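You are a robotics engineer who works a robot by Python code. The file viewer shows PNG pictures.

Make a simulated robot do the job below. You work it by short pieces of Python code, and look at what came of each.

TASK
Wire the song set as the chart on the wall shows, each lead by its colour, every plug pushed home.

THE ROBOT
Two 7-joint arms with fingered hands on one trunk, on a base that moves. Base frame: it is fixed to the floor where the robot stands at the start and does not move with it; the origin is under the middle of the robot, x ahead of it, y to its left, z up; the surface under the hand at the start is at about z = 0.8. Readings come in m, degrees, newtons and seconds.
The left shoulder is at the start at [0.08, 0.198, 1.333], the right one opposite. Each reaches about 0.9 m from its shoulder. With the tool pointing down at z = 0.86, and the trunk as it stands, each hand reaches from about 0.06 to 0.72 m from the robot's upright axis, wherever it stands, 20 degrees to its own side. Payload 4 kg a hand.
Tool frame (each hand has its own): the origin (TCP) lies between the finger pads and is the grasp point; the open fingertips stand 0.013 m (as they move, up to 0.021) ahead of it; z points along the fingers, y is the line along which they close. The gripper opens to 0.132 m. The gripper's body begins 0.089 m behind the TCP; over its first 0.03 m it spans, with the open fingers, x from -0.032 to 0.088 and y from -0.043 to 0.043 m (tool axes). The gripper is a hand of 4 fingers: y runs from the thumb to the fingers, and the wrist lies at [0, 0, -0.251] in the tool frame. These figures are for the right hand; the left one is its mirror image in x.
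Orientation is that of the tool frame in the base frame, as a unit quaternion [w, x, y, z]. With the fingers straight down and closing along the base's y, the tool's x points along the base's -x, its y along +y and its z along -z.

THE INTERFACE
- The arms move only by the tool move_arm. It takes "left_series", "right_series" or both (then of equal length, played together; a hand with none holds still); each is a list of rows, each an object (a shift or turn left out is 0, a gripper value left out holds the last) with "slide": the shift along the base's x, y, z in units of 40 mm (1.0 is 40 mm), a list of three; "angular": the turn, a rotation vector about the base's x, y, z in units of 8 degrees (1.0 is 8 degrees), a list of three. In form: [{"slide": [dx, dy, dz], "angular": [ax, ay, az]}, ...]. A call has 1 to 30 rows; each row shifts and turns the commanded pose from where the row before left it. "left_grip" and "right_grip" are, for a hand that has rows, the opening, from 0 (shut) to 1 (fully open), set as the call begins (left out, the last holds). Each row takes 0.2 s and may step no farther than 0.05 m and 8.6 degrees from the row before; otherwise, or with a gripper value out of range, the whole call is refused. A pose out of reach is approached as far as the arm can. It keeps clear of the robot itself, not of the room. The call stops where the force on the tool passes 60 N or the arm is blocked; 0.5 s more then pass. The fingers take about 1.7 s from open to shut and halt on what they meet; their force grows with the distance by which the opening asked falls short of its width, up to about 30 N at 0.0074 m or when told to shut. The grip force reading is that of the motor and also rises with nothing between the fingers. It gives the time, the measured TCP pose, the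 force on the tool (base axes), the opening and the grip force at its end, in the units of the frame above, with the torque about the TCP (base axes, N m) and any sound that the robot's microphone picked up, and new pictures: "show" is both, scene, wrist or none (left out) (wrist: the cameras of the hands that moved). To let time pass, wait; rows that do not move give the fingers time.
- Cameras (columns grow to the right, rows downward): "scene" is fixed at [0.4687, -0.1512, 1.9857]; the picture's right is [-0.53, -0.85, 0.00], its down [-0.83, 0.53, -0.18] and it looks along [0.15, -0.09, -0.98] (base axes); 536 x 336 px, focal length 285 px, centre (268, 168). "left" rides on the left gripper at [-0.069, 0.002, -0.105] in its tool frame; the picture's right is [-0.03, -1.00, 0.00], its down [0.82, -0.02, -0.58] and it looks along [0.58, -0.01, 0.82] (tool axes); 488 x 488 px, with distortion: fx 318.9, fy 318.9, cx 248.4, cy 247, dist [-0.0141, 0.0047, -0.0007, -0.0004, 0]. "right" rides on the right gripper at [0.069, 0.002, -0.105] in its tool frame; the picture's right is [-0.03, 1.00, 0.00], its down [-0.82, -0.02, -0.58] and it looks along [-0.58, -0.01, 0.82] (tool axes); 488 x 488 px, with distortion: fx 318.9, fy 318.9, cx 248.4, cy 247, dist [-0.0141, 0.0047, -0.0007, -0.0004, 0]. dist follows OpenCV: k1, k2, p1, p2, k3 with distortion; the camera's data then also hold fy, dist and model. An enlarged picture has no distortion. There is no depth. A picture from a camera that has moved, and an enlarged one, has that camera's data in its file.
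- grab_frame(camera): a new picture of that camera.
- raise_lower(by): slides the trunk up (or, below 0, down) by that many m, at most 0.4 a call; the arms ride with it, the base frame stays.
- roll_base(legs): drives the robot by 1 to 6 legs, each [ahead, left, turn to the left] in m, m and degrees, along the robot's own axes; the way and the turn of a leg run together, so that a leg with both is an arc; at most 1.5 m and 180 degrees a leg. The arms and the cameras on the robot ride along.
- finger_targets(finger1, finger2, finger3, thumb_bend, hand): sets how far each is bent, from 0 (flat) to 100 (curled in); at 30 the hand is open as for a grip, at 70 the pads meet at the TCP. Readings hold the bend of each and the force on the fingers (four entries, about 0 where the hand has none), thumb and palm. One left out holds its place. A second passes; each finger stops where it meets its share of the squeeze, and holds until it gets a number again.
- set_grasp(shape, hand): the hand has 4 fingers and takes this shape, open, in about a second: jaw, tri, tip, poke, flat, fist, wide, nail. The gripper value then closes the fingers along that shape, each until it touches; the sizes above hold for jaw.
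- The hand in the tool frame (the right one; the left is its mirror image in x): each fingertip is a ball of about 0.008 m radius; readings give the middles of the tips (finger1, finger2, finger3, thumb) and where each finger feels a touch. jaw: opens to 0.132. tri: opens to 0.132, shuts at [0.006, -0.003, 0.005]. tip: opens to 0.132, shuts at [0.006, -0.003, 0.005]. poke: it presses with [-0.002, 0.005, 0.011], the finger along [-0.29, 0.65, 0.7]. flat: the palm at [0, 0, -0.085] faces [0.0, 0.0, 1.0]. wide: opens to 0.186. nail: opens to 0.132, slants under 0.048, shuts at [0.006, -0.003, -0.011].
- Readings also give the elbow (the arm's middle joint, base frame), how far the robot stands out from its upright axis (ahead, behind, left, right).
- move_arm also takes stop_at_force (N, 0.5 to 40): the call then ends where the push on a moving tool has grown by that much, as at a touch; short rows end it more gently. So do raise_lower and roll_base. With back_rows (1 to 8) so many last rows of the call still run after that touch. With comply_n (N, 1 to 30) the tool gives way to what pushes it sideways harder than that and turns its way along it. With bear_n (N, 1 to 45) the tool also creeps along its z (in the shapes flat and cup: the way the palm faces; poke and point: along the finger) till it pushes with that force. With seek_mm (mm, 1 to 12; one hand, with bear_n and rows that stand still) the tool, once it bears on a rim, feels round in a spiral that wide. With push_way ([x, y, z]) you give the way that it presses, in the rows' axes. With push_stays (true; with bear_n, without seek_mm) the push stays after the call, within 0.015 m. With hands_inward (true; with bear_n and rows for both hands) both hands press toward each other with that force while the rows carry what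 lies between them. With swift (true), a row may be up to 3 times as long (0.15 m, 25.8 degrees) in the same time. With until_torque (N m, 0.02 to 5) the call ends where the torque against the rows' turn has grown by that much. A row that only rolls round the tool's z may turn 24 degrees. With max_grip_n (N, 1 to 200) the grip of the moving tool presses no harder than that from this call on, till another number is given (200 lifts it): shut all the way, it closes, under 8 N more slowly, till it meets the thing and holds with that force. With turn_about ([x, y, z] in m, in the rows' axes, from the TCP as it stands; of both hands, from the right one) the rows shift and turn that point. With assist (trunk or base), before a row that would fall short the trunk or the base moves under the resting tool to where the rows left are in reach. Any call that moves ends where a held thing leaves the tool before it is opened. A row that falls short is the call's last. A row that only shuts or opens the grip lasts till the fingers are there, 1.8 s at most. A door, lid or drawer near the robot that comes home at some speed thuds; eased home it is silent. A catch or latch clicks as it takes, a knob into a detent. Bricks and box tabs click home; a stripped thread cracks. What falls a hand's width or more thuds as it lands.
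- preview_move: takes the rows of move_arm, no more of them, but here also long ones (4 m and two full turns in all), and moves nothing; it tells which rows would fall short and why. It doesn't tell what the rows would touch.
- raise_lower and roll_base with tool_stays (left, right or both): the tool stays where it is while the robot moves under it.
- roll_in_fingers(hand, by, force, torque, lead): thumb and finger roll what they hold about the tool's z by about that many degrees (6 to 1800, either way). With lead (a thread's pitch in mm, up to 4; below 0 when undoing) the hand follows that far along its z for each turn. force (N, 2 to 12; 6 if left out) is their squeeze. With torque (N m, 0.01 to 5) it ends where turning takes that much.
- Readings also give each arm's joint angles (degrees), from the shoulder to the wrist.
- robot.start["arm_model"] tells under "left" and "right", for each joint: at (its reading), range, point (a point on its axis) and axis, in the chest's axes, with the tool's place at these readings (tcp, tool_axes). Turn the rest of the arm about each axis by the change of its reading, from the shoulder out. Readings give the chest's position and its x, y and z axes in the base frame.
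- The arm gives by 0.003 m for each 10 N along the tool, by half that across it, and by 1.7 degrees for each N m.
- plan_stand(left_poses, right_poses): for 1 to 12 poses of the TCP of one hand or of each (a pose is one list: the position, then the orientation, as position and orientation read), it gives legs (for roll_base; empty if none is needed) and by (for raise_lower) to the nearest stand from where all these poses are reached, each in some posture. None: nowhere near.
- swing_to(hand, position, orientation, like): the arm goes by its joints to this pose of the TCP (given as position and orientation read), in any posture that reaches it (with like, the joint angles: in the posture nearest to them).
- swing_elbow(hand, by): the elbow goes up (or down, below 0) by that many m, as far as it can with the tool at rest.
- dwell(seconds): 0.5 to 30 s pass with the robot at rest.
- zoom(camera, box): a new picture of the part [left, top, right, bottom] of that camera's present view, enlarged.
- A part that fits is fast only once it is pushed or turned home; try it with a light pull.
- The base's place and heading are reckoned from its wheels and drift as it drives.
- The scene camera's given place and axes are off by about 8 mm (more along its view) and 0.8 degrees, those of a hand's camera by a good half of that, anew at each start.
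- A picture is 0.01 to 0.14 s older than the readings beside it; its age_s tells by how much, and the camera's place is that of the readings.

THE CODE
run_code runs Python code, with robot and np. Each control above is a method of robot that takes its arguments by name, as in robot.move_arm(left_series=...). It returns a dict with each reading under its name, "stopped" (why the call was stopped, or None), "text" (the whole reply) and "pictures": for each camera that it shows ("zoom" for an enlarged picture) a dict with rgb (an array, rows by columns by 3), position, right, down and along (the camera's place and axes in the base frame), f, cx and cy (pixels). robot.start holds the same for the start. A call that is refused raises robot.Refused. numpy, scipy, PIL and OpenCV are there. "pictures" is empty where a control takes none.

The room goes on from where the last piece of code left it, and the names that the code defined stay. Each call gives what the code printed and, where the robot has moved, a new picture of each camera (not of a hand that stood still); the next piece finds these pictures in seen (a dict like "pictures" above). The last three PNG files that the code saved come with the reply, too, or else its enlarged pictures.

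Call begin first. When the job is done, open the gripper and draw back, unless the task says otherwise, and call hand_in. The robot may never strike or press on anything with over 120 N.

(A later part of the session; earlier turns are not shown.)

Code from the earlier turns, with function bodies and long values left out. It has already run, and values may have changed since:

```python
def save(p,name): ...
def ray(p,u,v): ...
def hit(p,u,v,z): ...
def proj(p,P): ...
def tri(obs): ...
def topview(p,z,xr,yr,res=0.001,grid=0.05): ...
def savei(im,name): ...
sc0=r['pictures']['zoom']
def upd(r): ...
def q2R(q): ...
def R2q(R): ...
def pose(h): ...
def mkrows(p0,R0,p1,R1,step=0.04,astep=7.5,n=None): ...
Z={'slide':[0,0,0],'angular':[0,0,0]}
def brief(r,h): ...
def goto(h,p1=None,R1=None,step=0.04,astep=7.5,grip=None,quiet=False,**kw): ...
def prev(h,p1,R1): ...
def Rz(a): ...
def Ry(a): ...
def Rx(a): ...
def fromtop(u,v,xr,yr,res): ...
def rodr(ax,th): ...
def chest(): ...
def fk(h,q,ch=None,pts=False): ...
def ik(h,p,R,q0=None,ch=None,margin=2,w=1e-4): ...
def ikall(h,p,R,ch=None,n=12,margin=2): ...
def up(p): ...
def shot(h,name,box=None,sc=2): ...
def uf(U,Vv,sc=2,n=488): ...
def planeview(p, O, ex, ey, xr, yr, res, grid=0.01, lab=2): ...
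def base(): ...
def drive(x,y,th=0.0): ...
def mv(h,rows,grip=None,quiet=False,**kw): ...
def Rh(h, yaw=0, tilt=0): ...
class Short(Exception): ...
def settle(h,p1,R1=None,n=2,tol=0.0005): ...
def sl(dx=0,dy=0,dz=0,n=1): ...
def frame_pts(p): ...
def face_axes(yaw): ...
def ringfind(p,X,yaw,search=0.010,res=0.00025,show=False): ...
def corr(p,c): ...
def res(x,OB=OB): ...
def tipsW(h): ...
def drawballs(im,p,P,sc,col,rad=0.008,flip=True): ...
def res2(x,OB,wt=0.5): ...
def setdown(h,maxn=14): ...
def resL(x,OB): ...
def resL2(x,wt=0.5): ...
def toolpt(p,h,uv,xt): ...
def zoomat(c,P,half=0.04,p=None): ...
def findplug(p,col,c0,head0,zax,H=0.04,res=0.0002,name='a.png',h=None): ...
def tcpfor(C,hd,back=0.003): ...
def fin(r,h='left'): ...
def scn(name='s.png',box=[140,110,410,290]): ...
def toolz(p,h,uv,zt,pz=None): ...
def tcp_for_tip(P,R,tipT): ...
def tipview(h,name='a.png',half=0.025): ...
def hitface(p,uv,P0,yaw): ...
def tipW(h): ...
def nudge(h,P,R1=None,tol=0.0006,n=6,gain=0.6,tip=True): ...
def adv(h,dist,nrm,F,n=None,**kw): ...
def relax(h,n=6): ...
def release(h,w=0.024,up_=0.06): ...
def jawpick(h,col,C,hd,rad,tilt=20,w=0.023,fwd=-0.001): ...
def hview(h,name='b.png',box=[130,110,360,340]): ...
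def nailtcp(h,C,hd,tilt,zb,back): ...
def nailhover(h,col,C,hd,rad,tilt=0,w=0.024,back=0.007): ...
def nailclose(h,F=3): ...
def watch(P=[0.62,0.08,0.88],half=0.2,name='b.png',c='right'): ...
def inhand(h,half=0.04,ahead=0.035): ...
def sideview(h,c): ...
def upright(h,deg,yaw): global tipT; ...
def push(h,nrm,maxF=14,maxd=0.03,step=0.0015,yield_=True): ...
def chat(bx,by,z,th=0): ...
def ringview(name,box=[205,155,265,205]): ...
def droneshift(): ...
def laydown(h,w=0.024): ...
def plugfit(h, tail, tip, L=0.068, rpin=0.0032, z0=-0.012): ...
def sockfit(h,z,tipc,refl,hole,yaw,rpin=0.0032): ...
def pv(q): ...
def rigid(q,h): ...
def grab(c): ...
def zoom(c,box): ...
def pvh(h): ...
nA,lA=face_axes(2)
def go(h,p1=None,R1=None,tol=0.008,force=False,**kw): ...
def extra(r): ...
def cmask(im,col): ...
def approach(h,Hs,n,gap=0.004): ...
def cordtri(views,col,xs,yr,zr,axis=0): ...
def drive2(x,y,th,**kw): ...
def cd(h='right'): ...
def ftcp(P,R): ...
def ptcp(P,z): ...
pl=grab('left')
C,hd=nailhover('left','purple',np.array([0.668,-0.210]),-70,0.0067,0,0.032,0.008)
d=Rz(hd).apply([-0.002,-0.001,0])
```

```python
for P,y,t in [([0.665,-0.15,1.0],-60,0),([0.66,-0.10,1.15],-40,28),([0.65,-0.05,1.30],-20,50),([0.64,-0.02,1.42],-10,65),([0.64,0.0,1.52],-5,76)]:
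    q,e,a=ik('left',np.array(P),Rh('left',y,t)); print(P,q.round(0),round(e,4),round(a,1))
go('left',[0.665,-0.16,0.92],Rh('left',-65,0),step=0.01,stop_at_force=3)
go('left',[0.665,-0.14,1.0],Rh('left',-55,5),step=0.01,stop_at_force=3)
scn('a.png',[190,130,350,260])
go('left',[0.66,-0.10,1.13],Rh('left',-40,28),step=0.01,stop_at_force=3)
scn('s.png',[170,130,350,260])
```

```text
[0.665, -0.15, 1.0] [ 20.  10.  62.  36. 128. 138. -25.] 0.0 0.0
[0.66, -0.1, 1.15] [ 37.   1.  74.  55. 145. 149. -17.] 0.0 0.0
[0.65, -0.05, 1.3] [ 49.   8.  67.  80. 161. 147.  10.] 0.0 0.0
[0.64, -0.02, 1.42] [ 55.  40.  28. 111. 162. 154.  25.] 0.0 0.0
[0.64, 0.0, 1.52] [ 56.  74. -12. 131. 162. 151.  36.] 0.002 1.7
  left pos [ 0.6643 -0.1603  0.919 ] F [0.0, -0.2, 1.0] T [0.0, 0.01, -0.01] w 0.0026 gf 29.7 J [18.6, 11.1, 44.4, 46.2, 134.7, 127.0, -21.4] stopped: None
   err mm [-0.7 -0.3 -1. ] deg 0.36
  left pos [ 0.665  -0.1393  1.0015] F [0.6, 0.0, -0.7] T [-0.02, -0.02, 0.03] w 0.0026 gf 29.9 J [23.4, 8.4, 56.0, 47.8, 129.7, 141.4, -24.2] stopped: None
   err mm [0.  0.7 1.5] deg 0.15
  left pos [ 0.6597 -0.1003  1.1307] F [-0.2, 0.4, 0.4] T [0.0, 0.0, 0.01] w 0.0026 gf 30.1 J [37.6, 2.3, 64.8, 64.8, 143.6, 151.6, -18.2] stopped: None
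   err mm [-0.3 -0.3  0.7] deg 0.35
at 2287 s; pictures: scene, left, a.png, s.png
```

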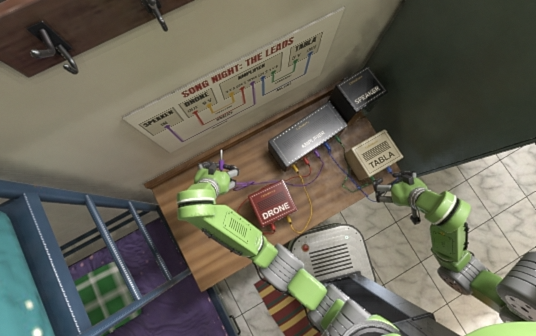

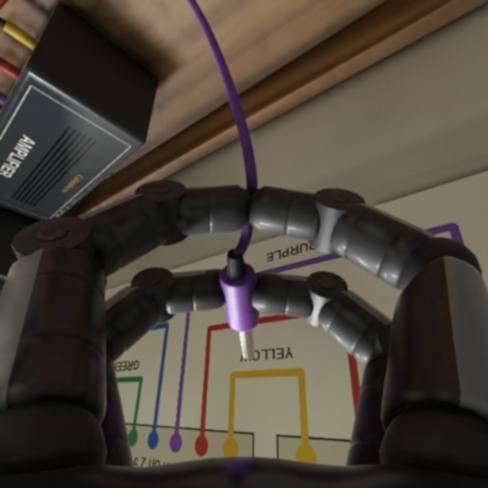

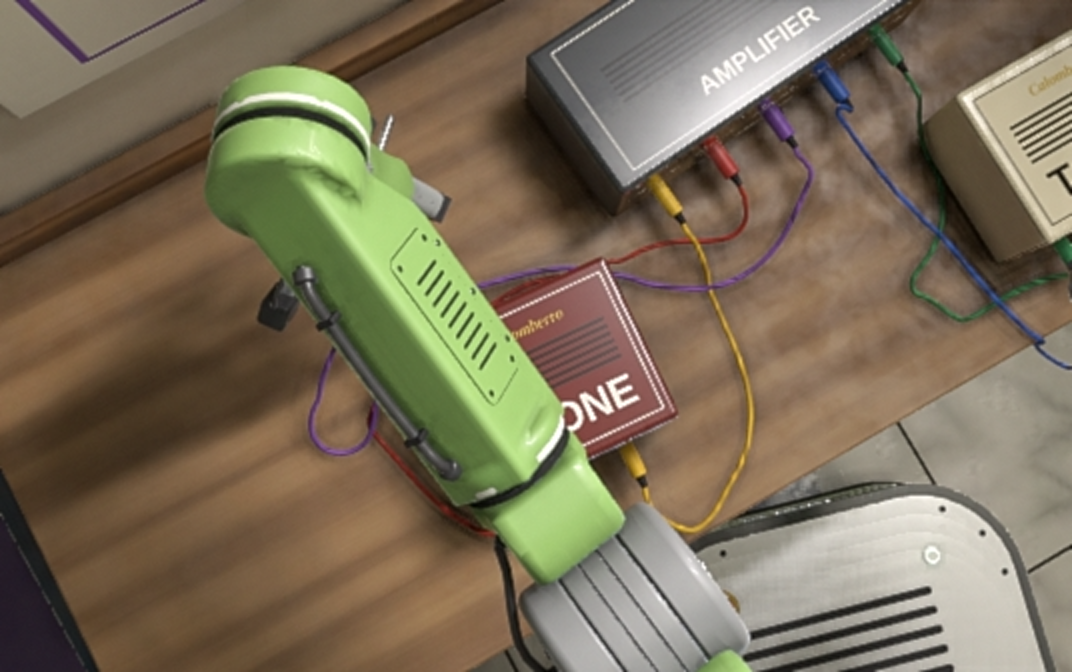

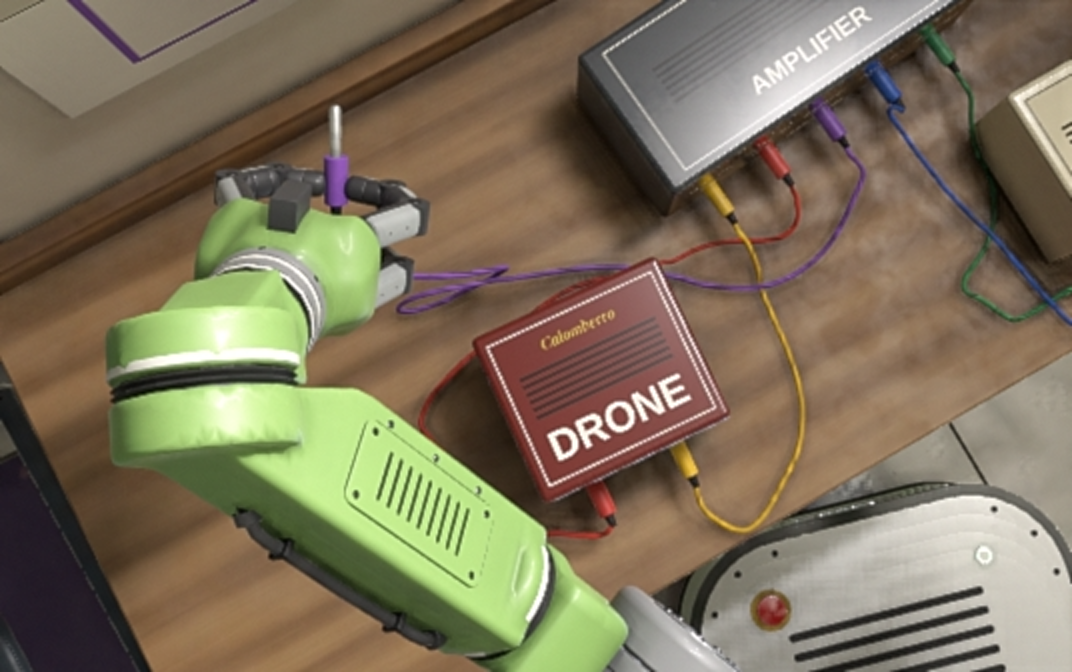

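```python
go('left',[0.64,-0.10,1.18],Rh('left',-10,35),step=0.01,stop_at_force=3)
r=drive2(0.028,-0.4055,0,tool_stays='left'); print(r['chest position'],r['left_joint angles'])
for P,y,t in [([0.64,-0.05,1.30],5,50),([0.64,-0.02,1.42],10,65),([0.64,0.0,1.52],15,76)]:
    q,e,a=ik('left',np.array(P),Rh('left',y,t)); print(P,q.round(0),round(e,4),round(a,1))
go('left',[0.64,-0.05,1.30],Rh('left',5,50),step=0.01,stop_at_force=3)
scn('a.png',[170,130,350,260])
go('left',[0.64,-0.02,1.42],Rh('left',10,65),step=0.008,stop_at_force=3)
scn('s.png',[170,130,350,260])
```

```text
left pos [ 0.6399 -0.1008  1.1798] F [-0.1, 0.5, -0.2] T [0.02, 0.02, -0.01] w 0.0023 gf 30.4 J [33.4, -6.0, 65.2, 86.8, 134.2, 149.6, 13.3] stopped: None
   err mm [-0.1 -0.8 -0.2] deg 0.45
base [0.0305, -0.4043, -0.2] None [0.6402, -0.0999, 1.1793] [0.4041, -0.4868, 1.1005]
[0.0303, -0.4014, 1.3794] [18.4, 8.2, 55.6, 77.7, 142.1, 140.2, 17.5]
[0.64, -0.05, 1.3] [ 22.  13.  58.  85. 142. 136.  32.] 0.0 0.0
[0.64, -0.02, 1.42] [ 25.  23.  59.  85. 148. 129.  40.] 0.0 0.0
[0.64, 0.0, 1.52] [ 26.  33.  60.  81. 149. 121.  47.] 0.0 0.0
  left pos [ 0.6403 -0.0496  1.3005] F [-0.3, 0.2, 0.2] T [0.01, 0.04, 0.01] w 0.0021 gf 30.3 J [22.6, 14.2, 57.3, 85.2, 142.1, 137.3, 30.8] stopped: None
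   err mm [0.3 0.4 0.5] deg 0.09
  left pos [ 0.6413 -0.0207  1.4201] F [-0.7, 0.0, -0.6] T [-0.03, 0.01, -0.02] w 0.0021 gf 29.7 J [25.4, 24.8, 56.3, 87.4, 146.8, 130.8, 39.2] stopped: None
   err mm [ 1.3 -0.7  0.1] deg 0.22
at 2306 s; pictures: scene, right, left, a.png, s.png
```

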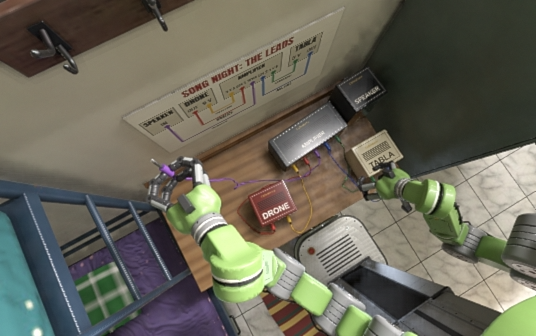

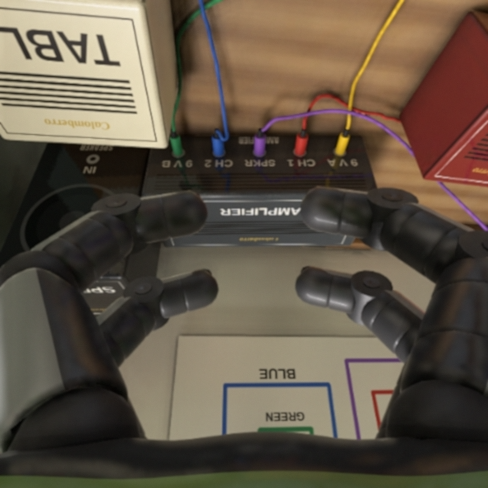

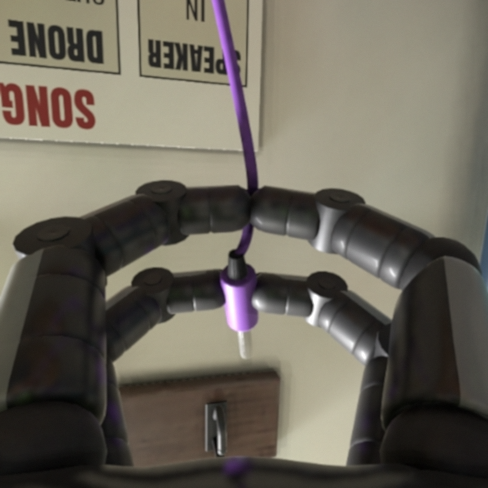

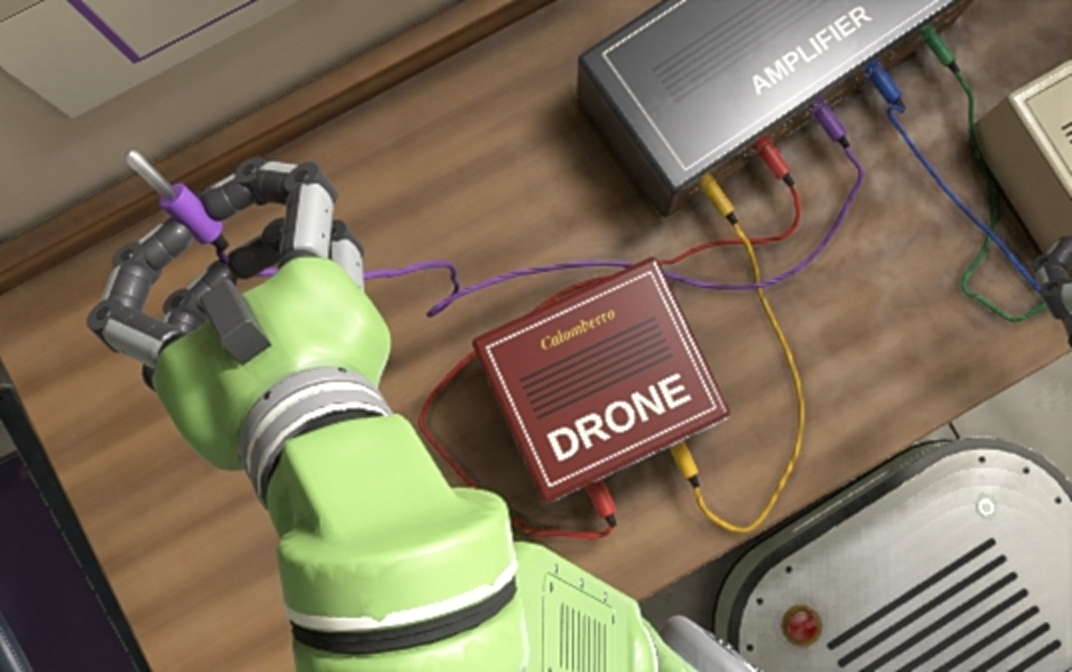

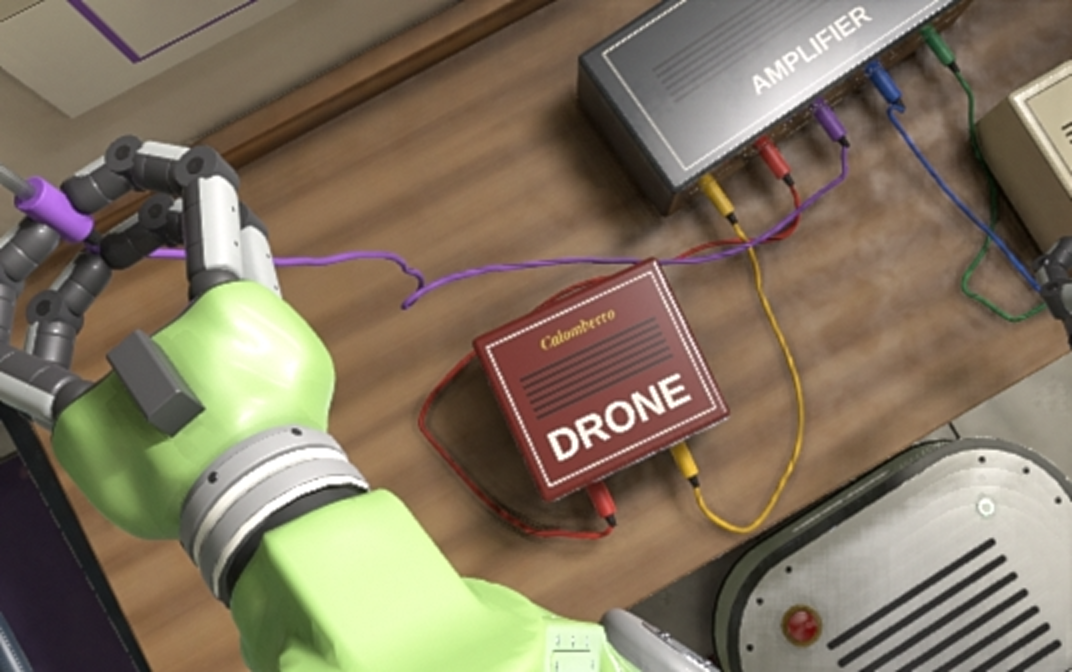

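```python
go('left',[0.645,-0.01,1.46],Rh('left',12,69),step=0.006,stop_at_force=2.5)
r=upd(robot.raise_lower(by=0.02,tool_stays='left')); print(r['chest position'],r['right_position'],r['left_position'])
go('right',[0.44,-0.44,1.06],Rh('right',0,10),grip=1.0,step=0.015)
go('right',[0.42,-0.42,1.0],Rh('right',0,0),step=0.015)
mv('right',[Z]*4,quiet=True)
pr=grab('right')
savei(topview(pr,0.803,(0.32,0.62),(-0.60,-0.22),0.0004,0.05),'b.png')
now=zoom('scene',[270,120,380,220])
a=topview(sc0,1.016,(0.36,0.62),(-0.56,-0.26),0.0006,0.05); b=topview(now,0.803,(0.36,0.62),(-0.56,-0.26),0.0006,0.05)
savei(np.hstack([a,b]),'a.png')
```

```text
left pos [ 0.6446 -0.01    1.4585] F [-0.9, -0.4, 0.1] T [-0.03, -0.01, -0.02] w 0.0021 gf 29.9 J [26.0, 29.9, 55.4, 85.8, 147.6, 128.0, 42.3] stopped: None
   err mm [-0.4  0.  -1.5] deg 0.27
[0.0308, -0.4025, 1.3962] [0.4036, -0.4863, 1.1184] [0.6448, -0.0101, 1.4582]
  right pos [ 0.4414 -0.4401  1.0619] F [0.6, -0.1, 0.4] T [0.01, -0.01, 0.01] w 0.1311 gf 0.1 J [-29.2, -30.8, 72.6, 81.9, 110.4, 153.0, 52.1] stopped: None
   err mm [ 1.4 -0.1  1.9] deg 0.13
  right pos [ 0.4173 -0.42    0.9998] F [0.1, 0.0, 0.4] T [0.02, -0.02, 0.01] w 0.1311 gf 0.1 J [-30.4, -26.3, 66.6, 73.2, 118.5, 149.4, 59.0] stopped: None
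   err mm [-2.7  0.  -0.2] deg 0.2
at 2314 s; pictures: scene, right, left, b.png, a.png
```

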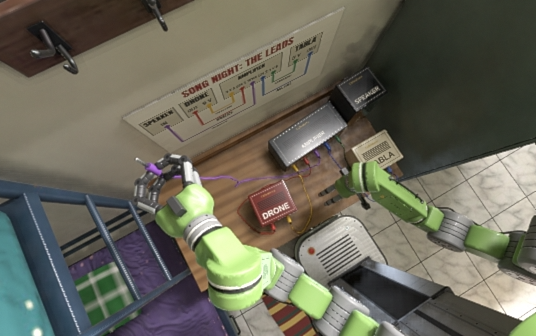

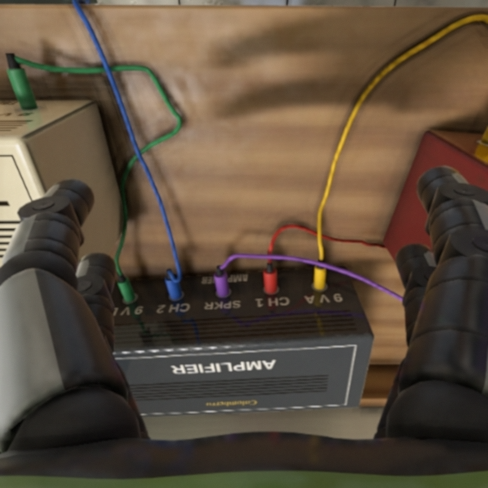

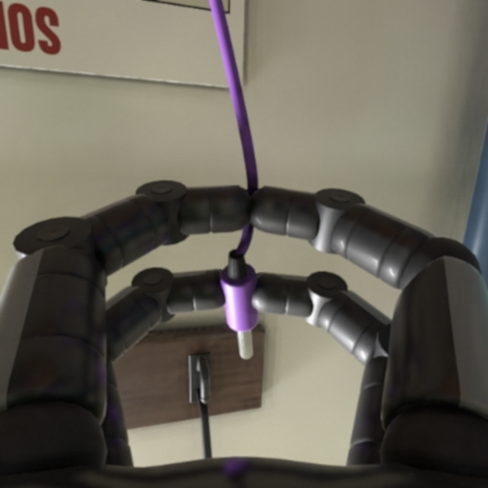

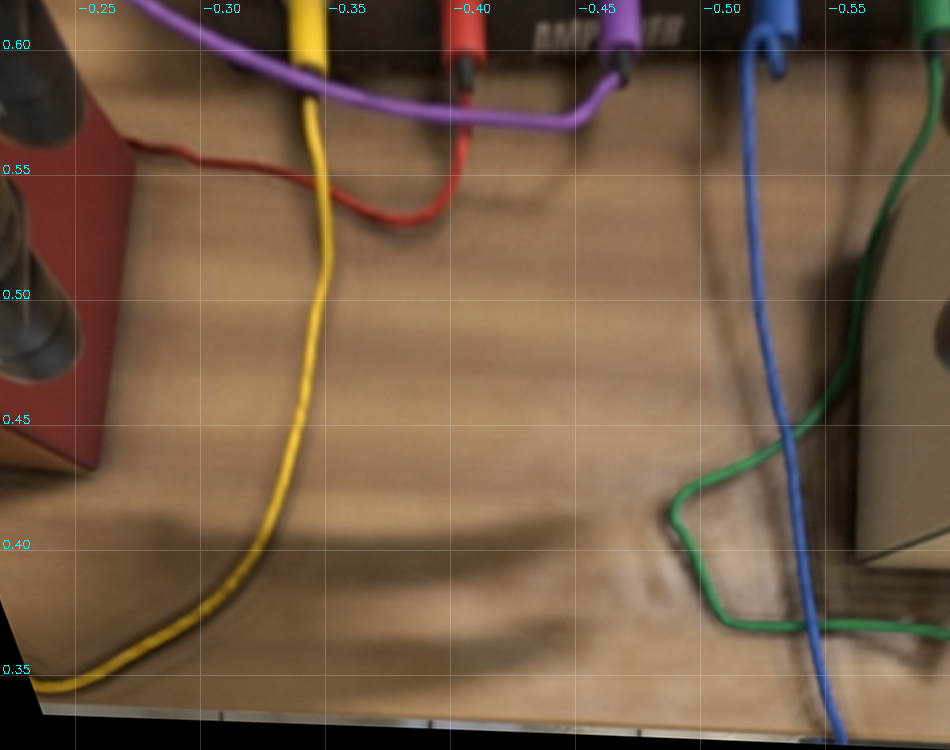

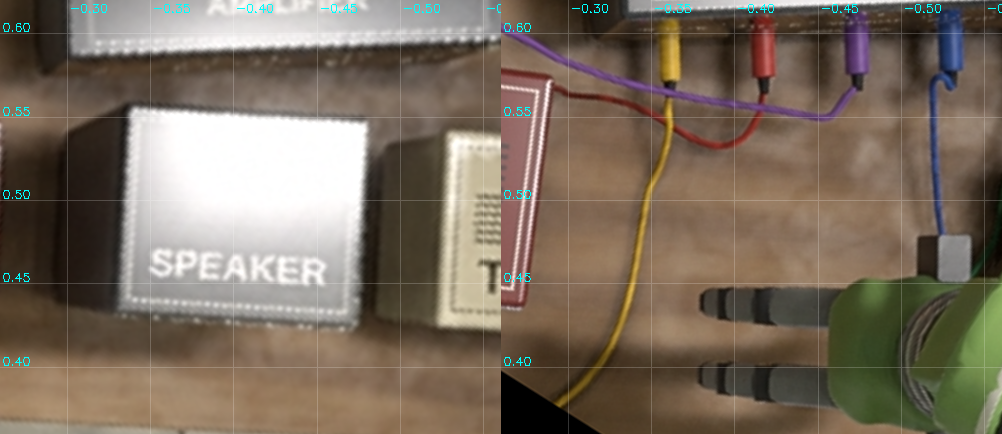

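```python
def sweep(h,A,B,yaw,zup=0.05):
    R=Rh(h,yaw,0)
    go(h,[A[0],A[1],max(0.88,min(pose(h)[0][2],0.92))],R,grip=0.0,step=0.02,quiet=True)
    mv(h,[Z]*5,quiet=True)
    go(h,[A[0],A[1],0.815],R,step=0.01,stop_at_force=3,quiet=True)
    r=mv(h,sl(dz=-0.022,n=11),stop_at_force=2,quiet=True); print('touch',r[h+'_position'],r[h+'_ft_force'])
    mv(h,sl(dz=0.0008)+[Z],quiet=True)
    d=np.array(B)-np.array(A); n=int(np.ceil(np.linalg.norm(d)/0.004))
    r=mv(h,sl(d[0],d[1],0,n=n)+[Z]*3,stop_at_force=5)
    hview(h,'a.png',[40,40,450,450])
    u=d/np.linalg.norm(d)
    mv(h,sl(-u[0]*0.015,-u[1]*0.015,0.002,n=3),quiet=True)
    r=mv(h,sl(dz=zup,n=6),stop_at_force=3,quiet=True)
go('right',[0.46,-0.41,0.95],Rh('right',60,0),grip=0.0,step=0.02)
sweep('right',(0.485,-0.387),(0.485,-0.342),90)
go('right',[0.44,-0.41,0.93],Rh('right',30,0),grip=1.0*0.4,step=0.02)
go('right',[0.42,-0.41,0.97],Rh('right',0,0),grip=1.0,step=0.02); mv('right',[Z]*4,quiet=True)
savei(topview(grab('right'),0.803,(0.32,0.62),(-0.60,-0.22),0.0004,0.05),'b.png')
```

```text
right pos [ 0.4615 -0.4081  0.9507] F [-0.3, -0.8, -0.4] T [0.01, -0.02, 0.02] w 0.0876 gf 0.1 J [-28.5, -16.8, 61.1, 60.0, 132.6, 131.3, 10.8] stopped: None
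   err mm [1.5 1.9 0.7] deg 0.48
   !! stopped in row 11 (right hand): the force on the tool changed by as much as was asked; the commanded pose now lies on the row's line, as far along as the tool got
touch [0.4848, -0.3882, 0.7964] [0.0, -0.2, 0.9]
  right pos [ 0.4839 -0.3414  0.7979] F [-0.5, 0.3, 0.5] T [0.02, 0.02, -0.04] w 0.0001 gf 30.7 J [-34.6, 9.4, 29.4, 41.0, 150.9, 95.6, 5.7] stopped: None
  right pos [ 0.4396 -0.4096  0.9303] F [0.9, 0.6, 0.1] T [-0.05, -0.01, 0.03] w 0.0526 gf 0.0 J [-30.1, -16.9, 52.7, 71.4, 128.5, 136.6, 38.7] stopped: None
   err mm [-0.4  0.4  0.3] deg 0.23
  right pos [ 0.4208 -0.4103  0.9696] F [0.4, 0.0, 0.4] T [-0.02, -0.05, -0.01] w 0.1288 gf 0.0 J [-31.4, -20.7, 57.4, 77.1, 118.2, 150.0, 59.5] stopped: None
   err mm [ 0.8 -0.3 -0.4] deg 0.11
at 2340 s; pictures: scene, right, a.png, b.png
```

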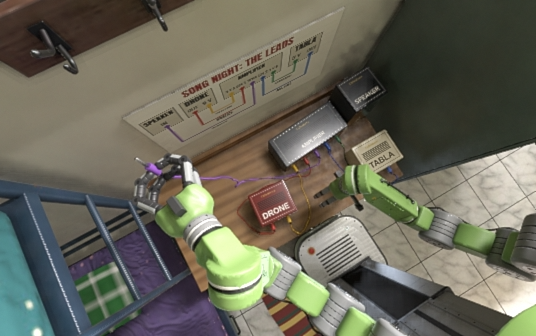

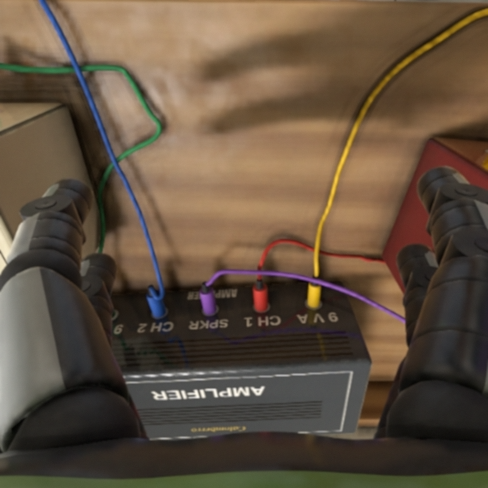

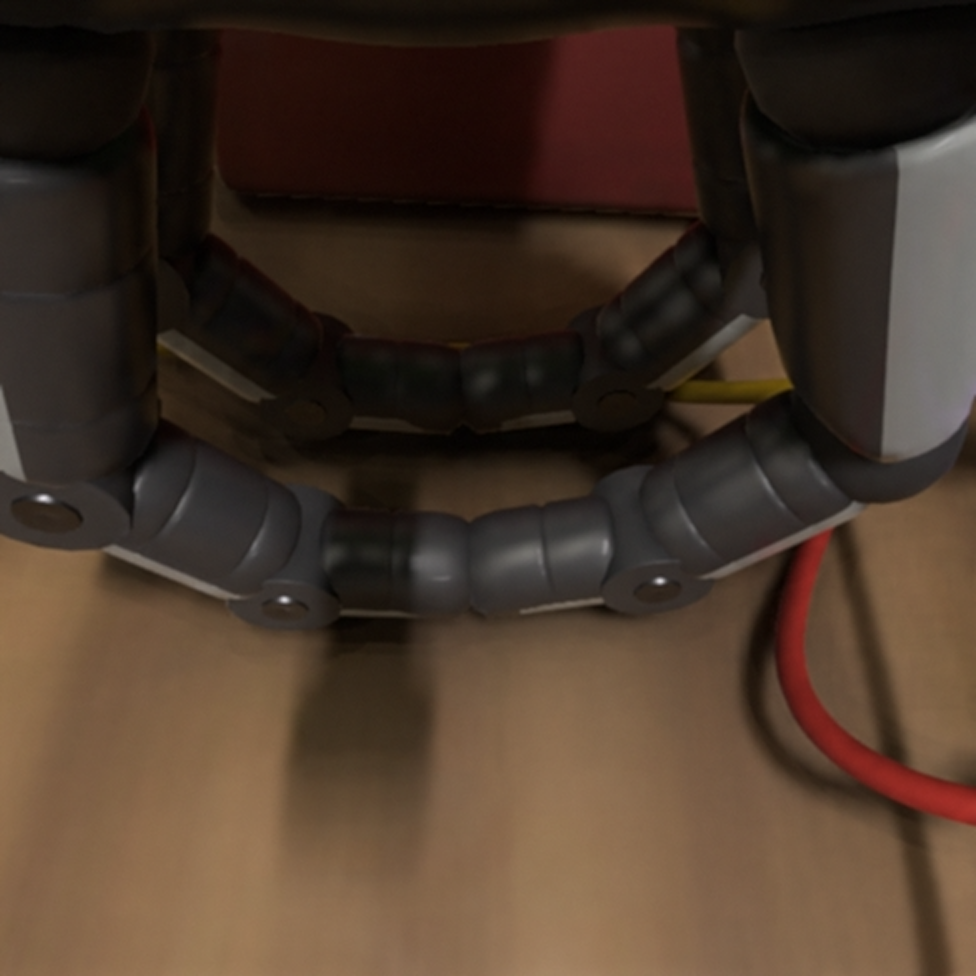

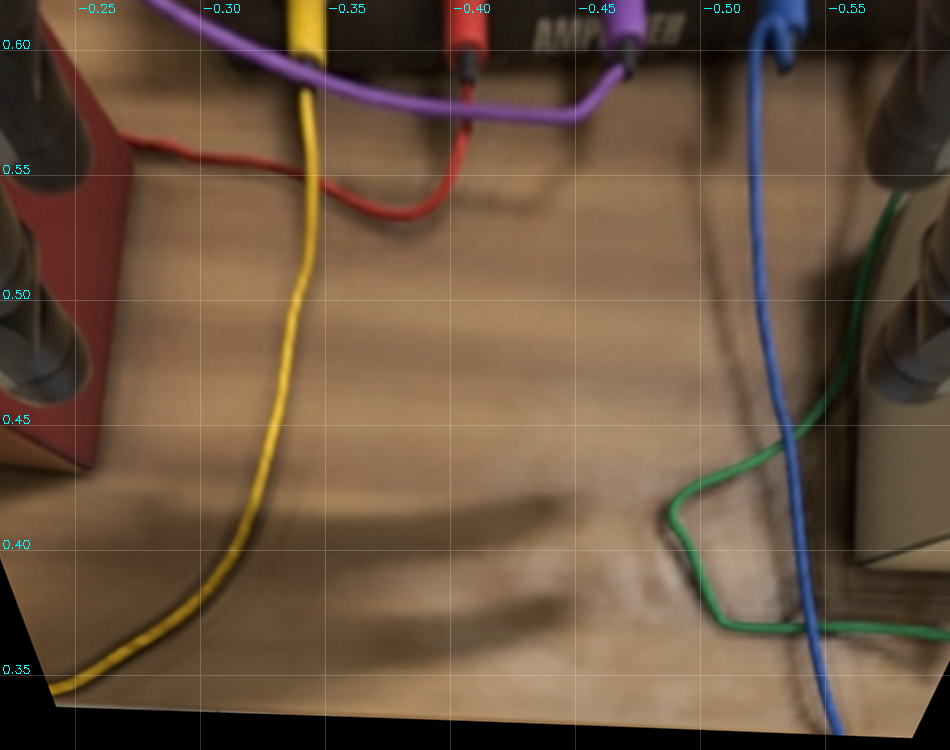

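```python
go('right',[0.47,-0.40,0.92],Rh('right',60,0),grip=0.0,step=0.02,quiet=True)
sweep('right',(0.492,-0.382),(0.494,-0.316),88)
go('right',[0.45,-0.41,0.92],Rh('right',30,0),step=0.02,quiet=True)
print(ik('right',np.array([0.41,-0.45,0.80]),Rh('right',-70,0)))
go('right',[0.43,-0.43,0.90],Rh('right',-30,0),step=0.02,quiet=True)
savei(topview(grab('right'),0.803,(0.32,0.62),(-0.60,-0.22),0.0004,0.05),'b.png')
```

```text
!! stopped in row 11 (right hand): the force on the tool changed by as much as was asked; the commanded pose now lies on the row's line, as far along as the tool got
touch [0.4918, -0.3819, 0.7965] [-0.1, 0.2, 1.4]
  right pos [ 0.4929 -0.3162  0.7981] F [-1.1, -2.2, 1.3] T [0.04, -0.08, -0.17] w 0.0001 gf 30.3 J [-36.6, 16.0, 23.4, 40.5, 151.4, 95.2, 9.7] stopped: None
(array([-26.48400115, -11.0608145 ,  20.55210732,  82.59432141,
       143.28519763, 112.36338689, 149.64935216]), np.float64(1.0454228052371765e-07), np.float64(4.416299594652252e-05))
at 2366 s; pictures: scene, right, a.png, b.png
```

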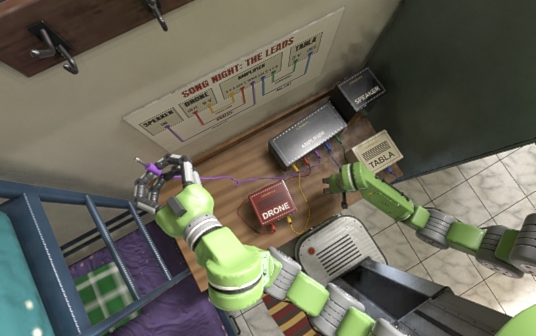

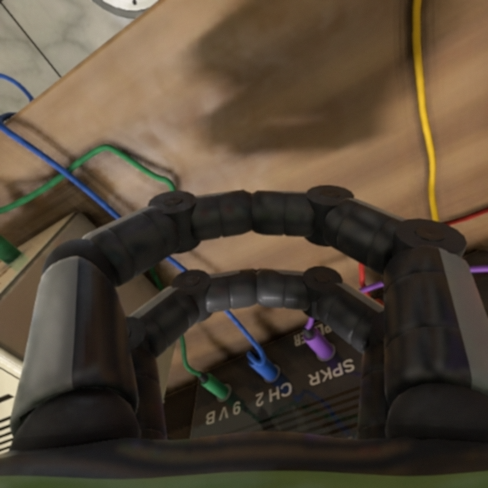

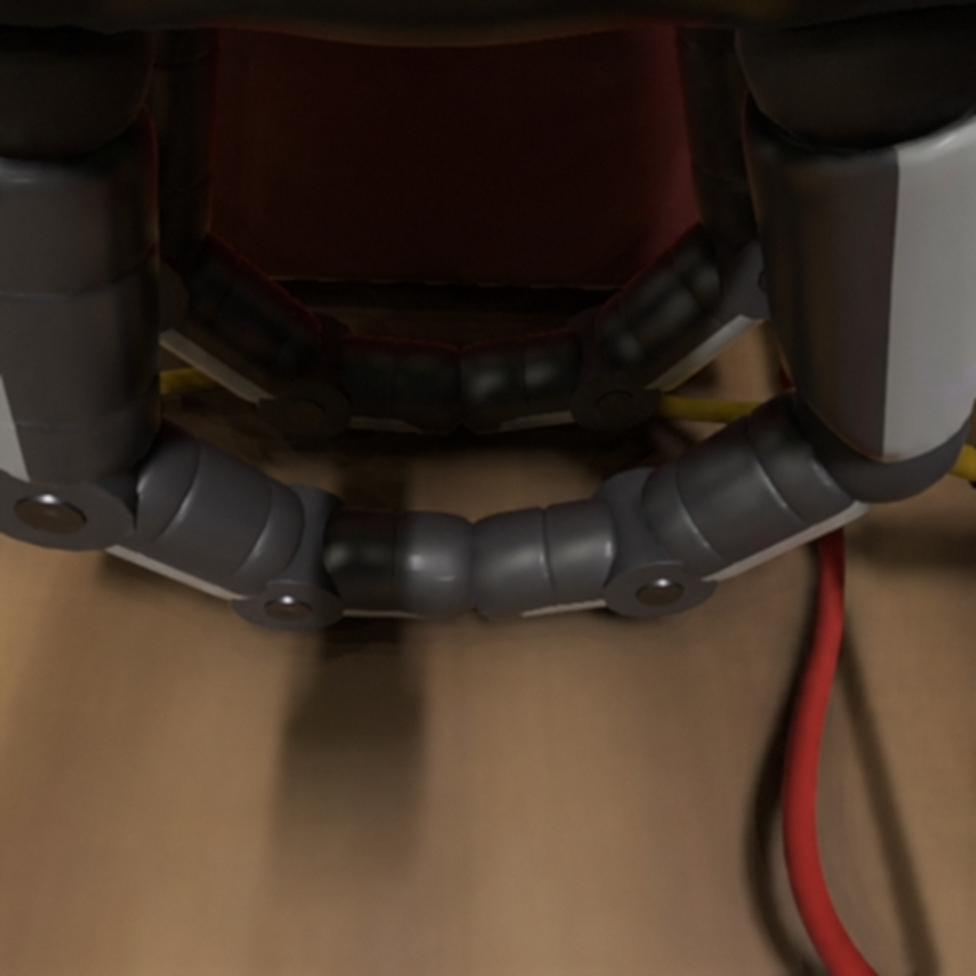

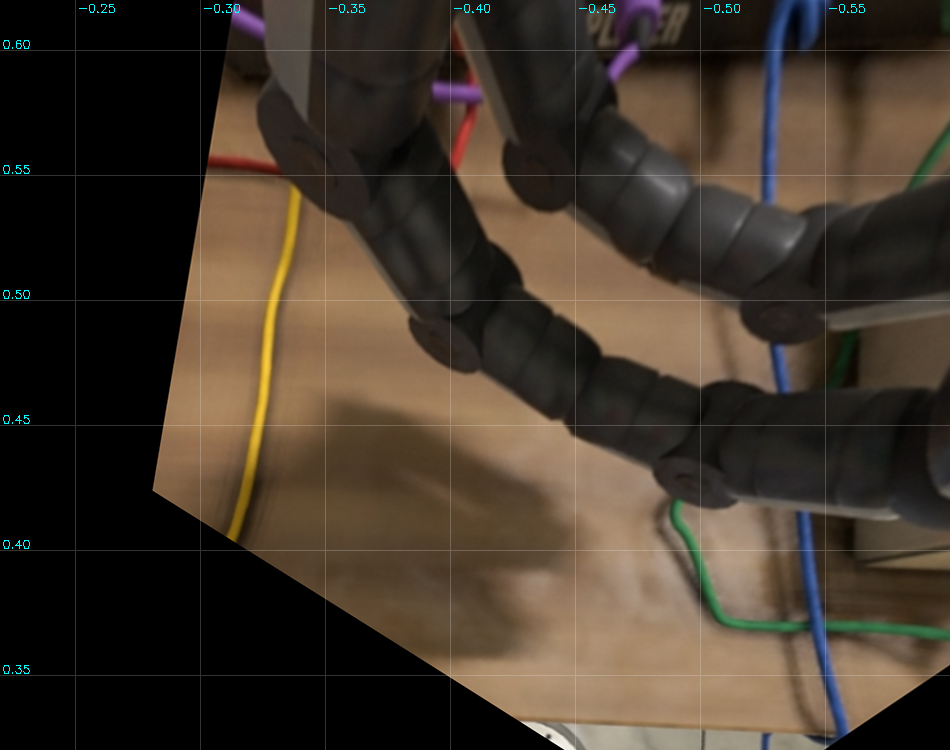

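```python
sweep('right',(0.418,-0.448),(0.418,-0.495),-80)
go('right',[0.43,-0.43,0.92],Rh('right',-30,0),grip=1.0,step=0.02,quiet=True)
go('right',[0.42,-0.41,0.98],Rh('right',0,0),step=0.02); mv('right',[Z]*4,quiet=True)
pr=grab('right')
savei(topview(pr,0.803,(0.32,0.62),(-0.60,-0.22),0.0004,0.05),'b.png')
watch([0.575,-0.46,0.84],0.14,'s.png','right')
```

```text
!! stopped in row 11 (right hand): the force on the tool changed by as much as was asked; the commanded pose now lies on the row's line, as far along as the tool got
touch [0.4185, -0.4491, 0.7962] [0.1, -0.6, 0.9]
  right pos [ 0.4168 -0.4961  0.7969] F [-0.4, -0.9, 0.1] T [0.02, -0.03, 0.0] w 0.0001 gf 29.7 J [-18.7, -11.0, 15.7, 87.9, 143.2, 112.7, 151.8] stopped: None
  right pos [ 0.4192 -0.4108  0.9806] F [0.2, 0.0, -1.1] T [0.0, -0.05, 0.0] w 0.1314 gf 0.0 J [-31.5, -20.6, 57.5, 77.4, 116.5, 152.1, 57.7] stopped: None
   err mm [-0.8 -0.8  0.6] deg 0.23
at 2387 s; pictures: scene, right, a.png, b.png, s.png
```

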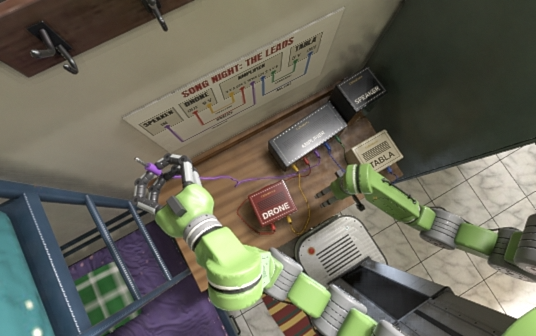

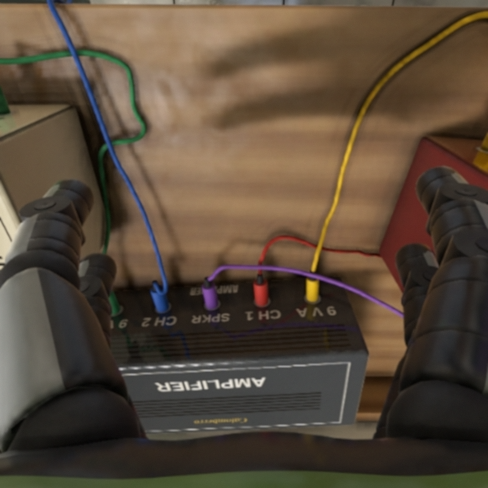

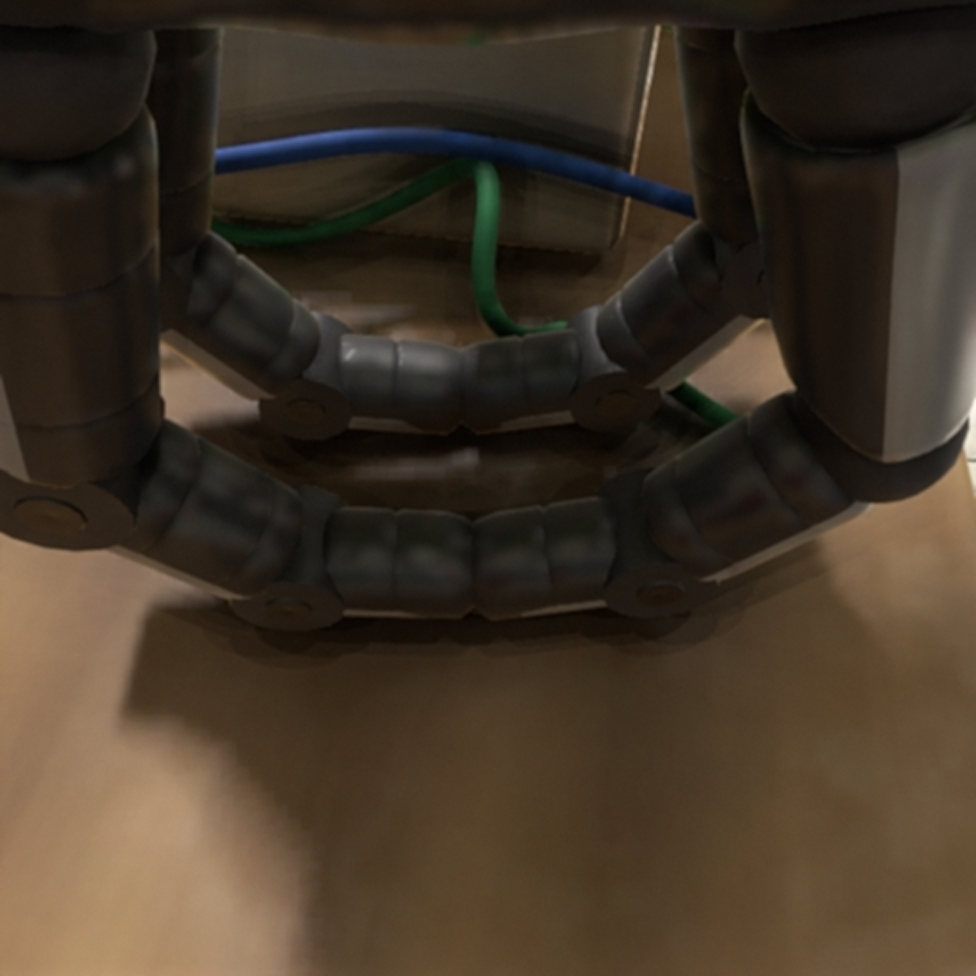

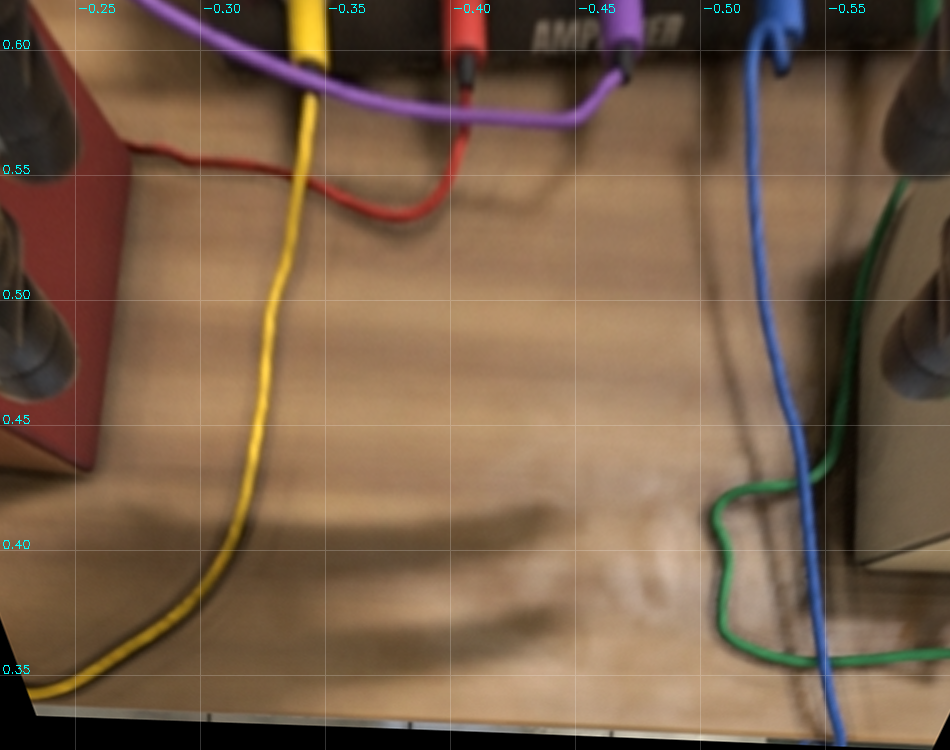

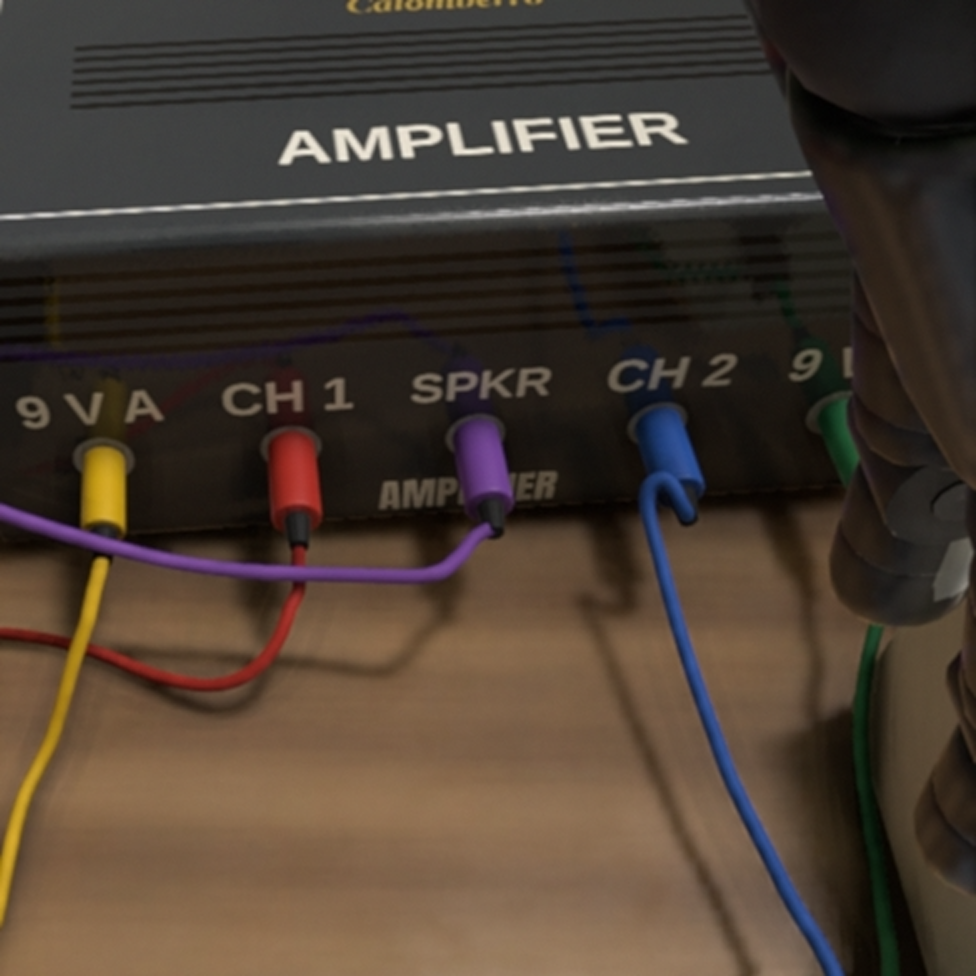

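```python
sweep('right',(0.482,-0.392),(0.523,-0.392),0)
go('right',[0.50,-0.44,0.97],Rh('right',0,0),grip=0.6,step=0.02,quiet=True)
go('right',[0.62,-0.47,0.97],Rh('right',2,0),step=0.02,stop_at_force=3); mv('right',[Z]*3,quiet=True)
ims=[]
for k in range(5):
    P=np.array([0.5945,-0.461,0.841])+lA*(0.11-0.055*k)-nA*0.008
    z=zoomat('right',P,0.03)
    ims.append(planeview(z,P+nA*0.008,-lA,nA,(-0.015,0.015),(-0.045,0.02),0.00015,0.005))
savei(np.hstack(ims),'b.png')
```

```text
!! stopped in row 11 (right hand): the force on the tool changed by as much as was asked; the commanded pose now lies on the row's line, as far along as the tool got
touch [0.4814, -0.3922, 0.7961] [0.2, -0.1, 1.1]
  right pos [ 0.521  -0.3908  0.7963] F [-3.4, 2.5, -0.1] T [-0.13, -0.09, 0.1] w 0.0 gf 30.3 J [-27.1, 16.3, 13.9, 52.9, 149.1, 99.8, 86.2] stopped: None
  right pos [ 0.6217 -0.4702  0.9692] F [-0.3, 0.3, -0.2] T [0.01, 0.02, 0.02] w 0.0783 gf 0.2 J [-14.2, 23.6, 28.9, 52.5, 131.4, 132.9, 53.8] stopped: None
   err mm [ 1.7 -0.2 -0.8] deg 0.66
at 2413 s; pictures: scene, right, a.png, b.png
```

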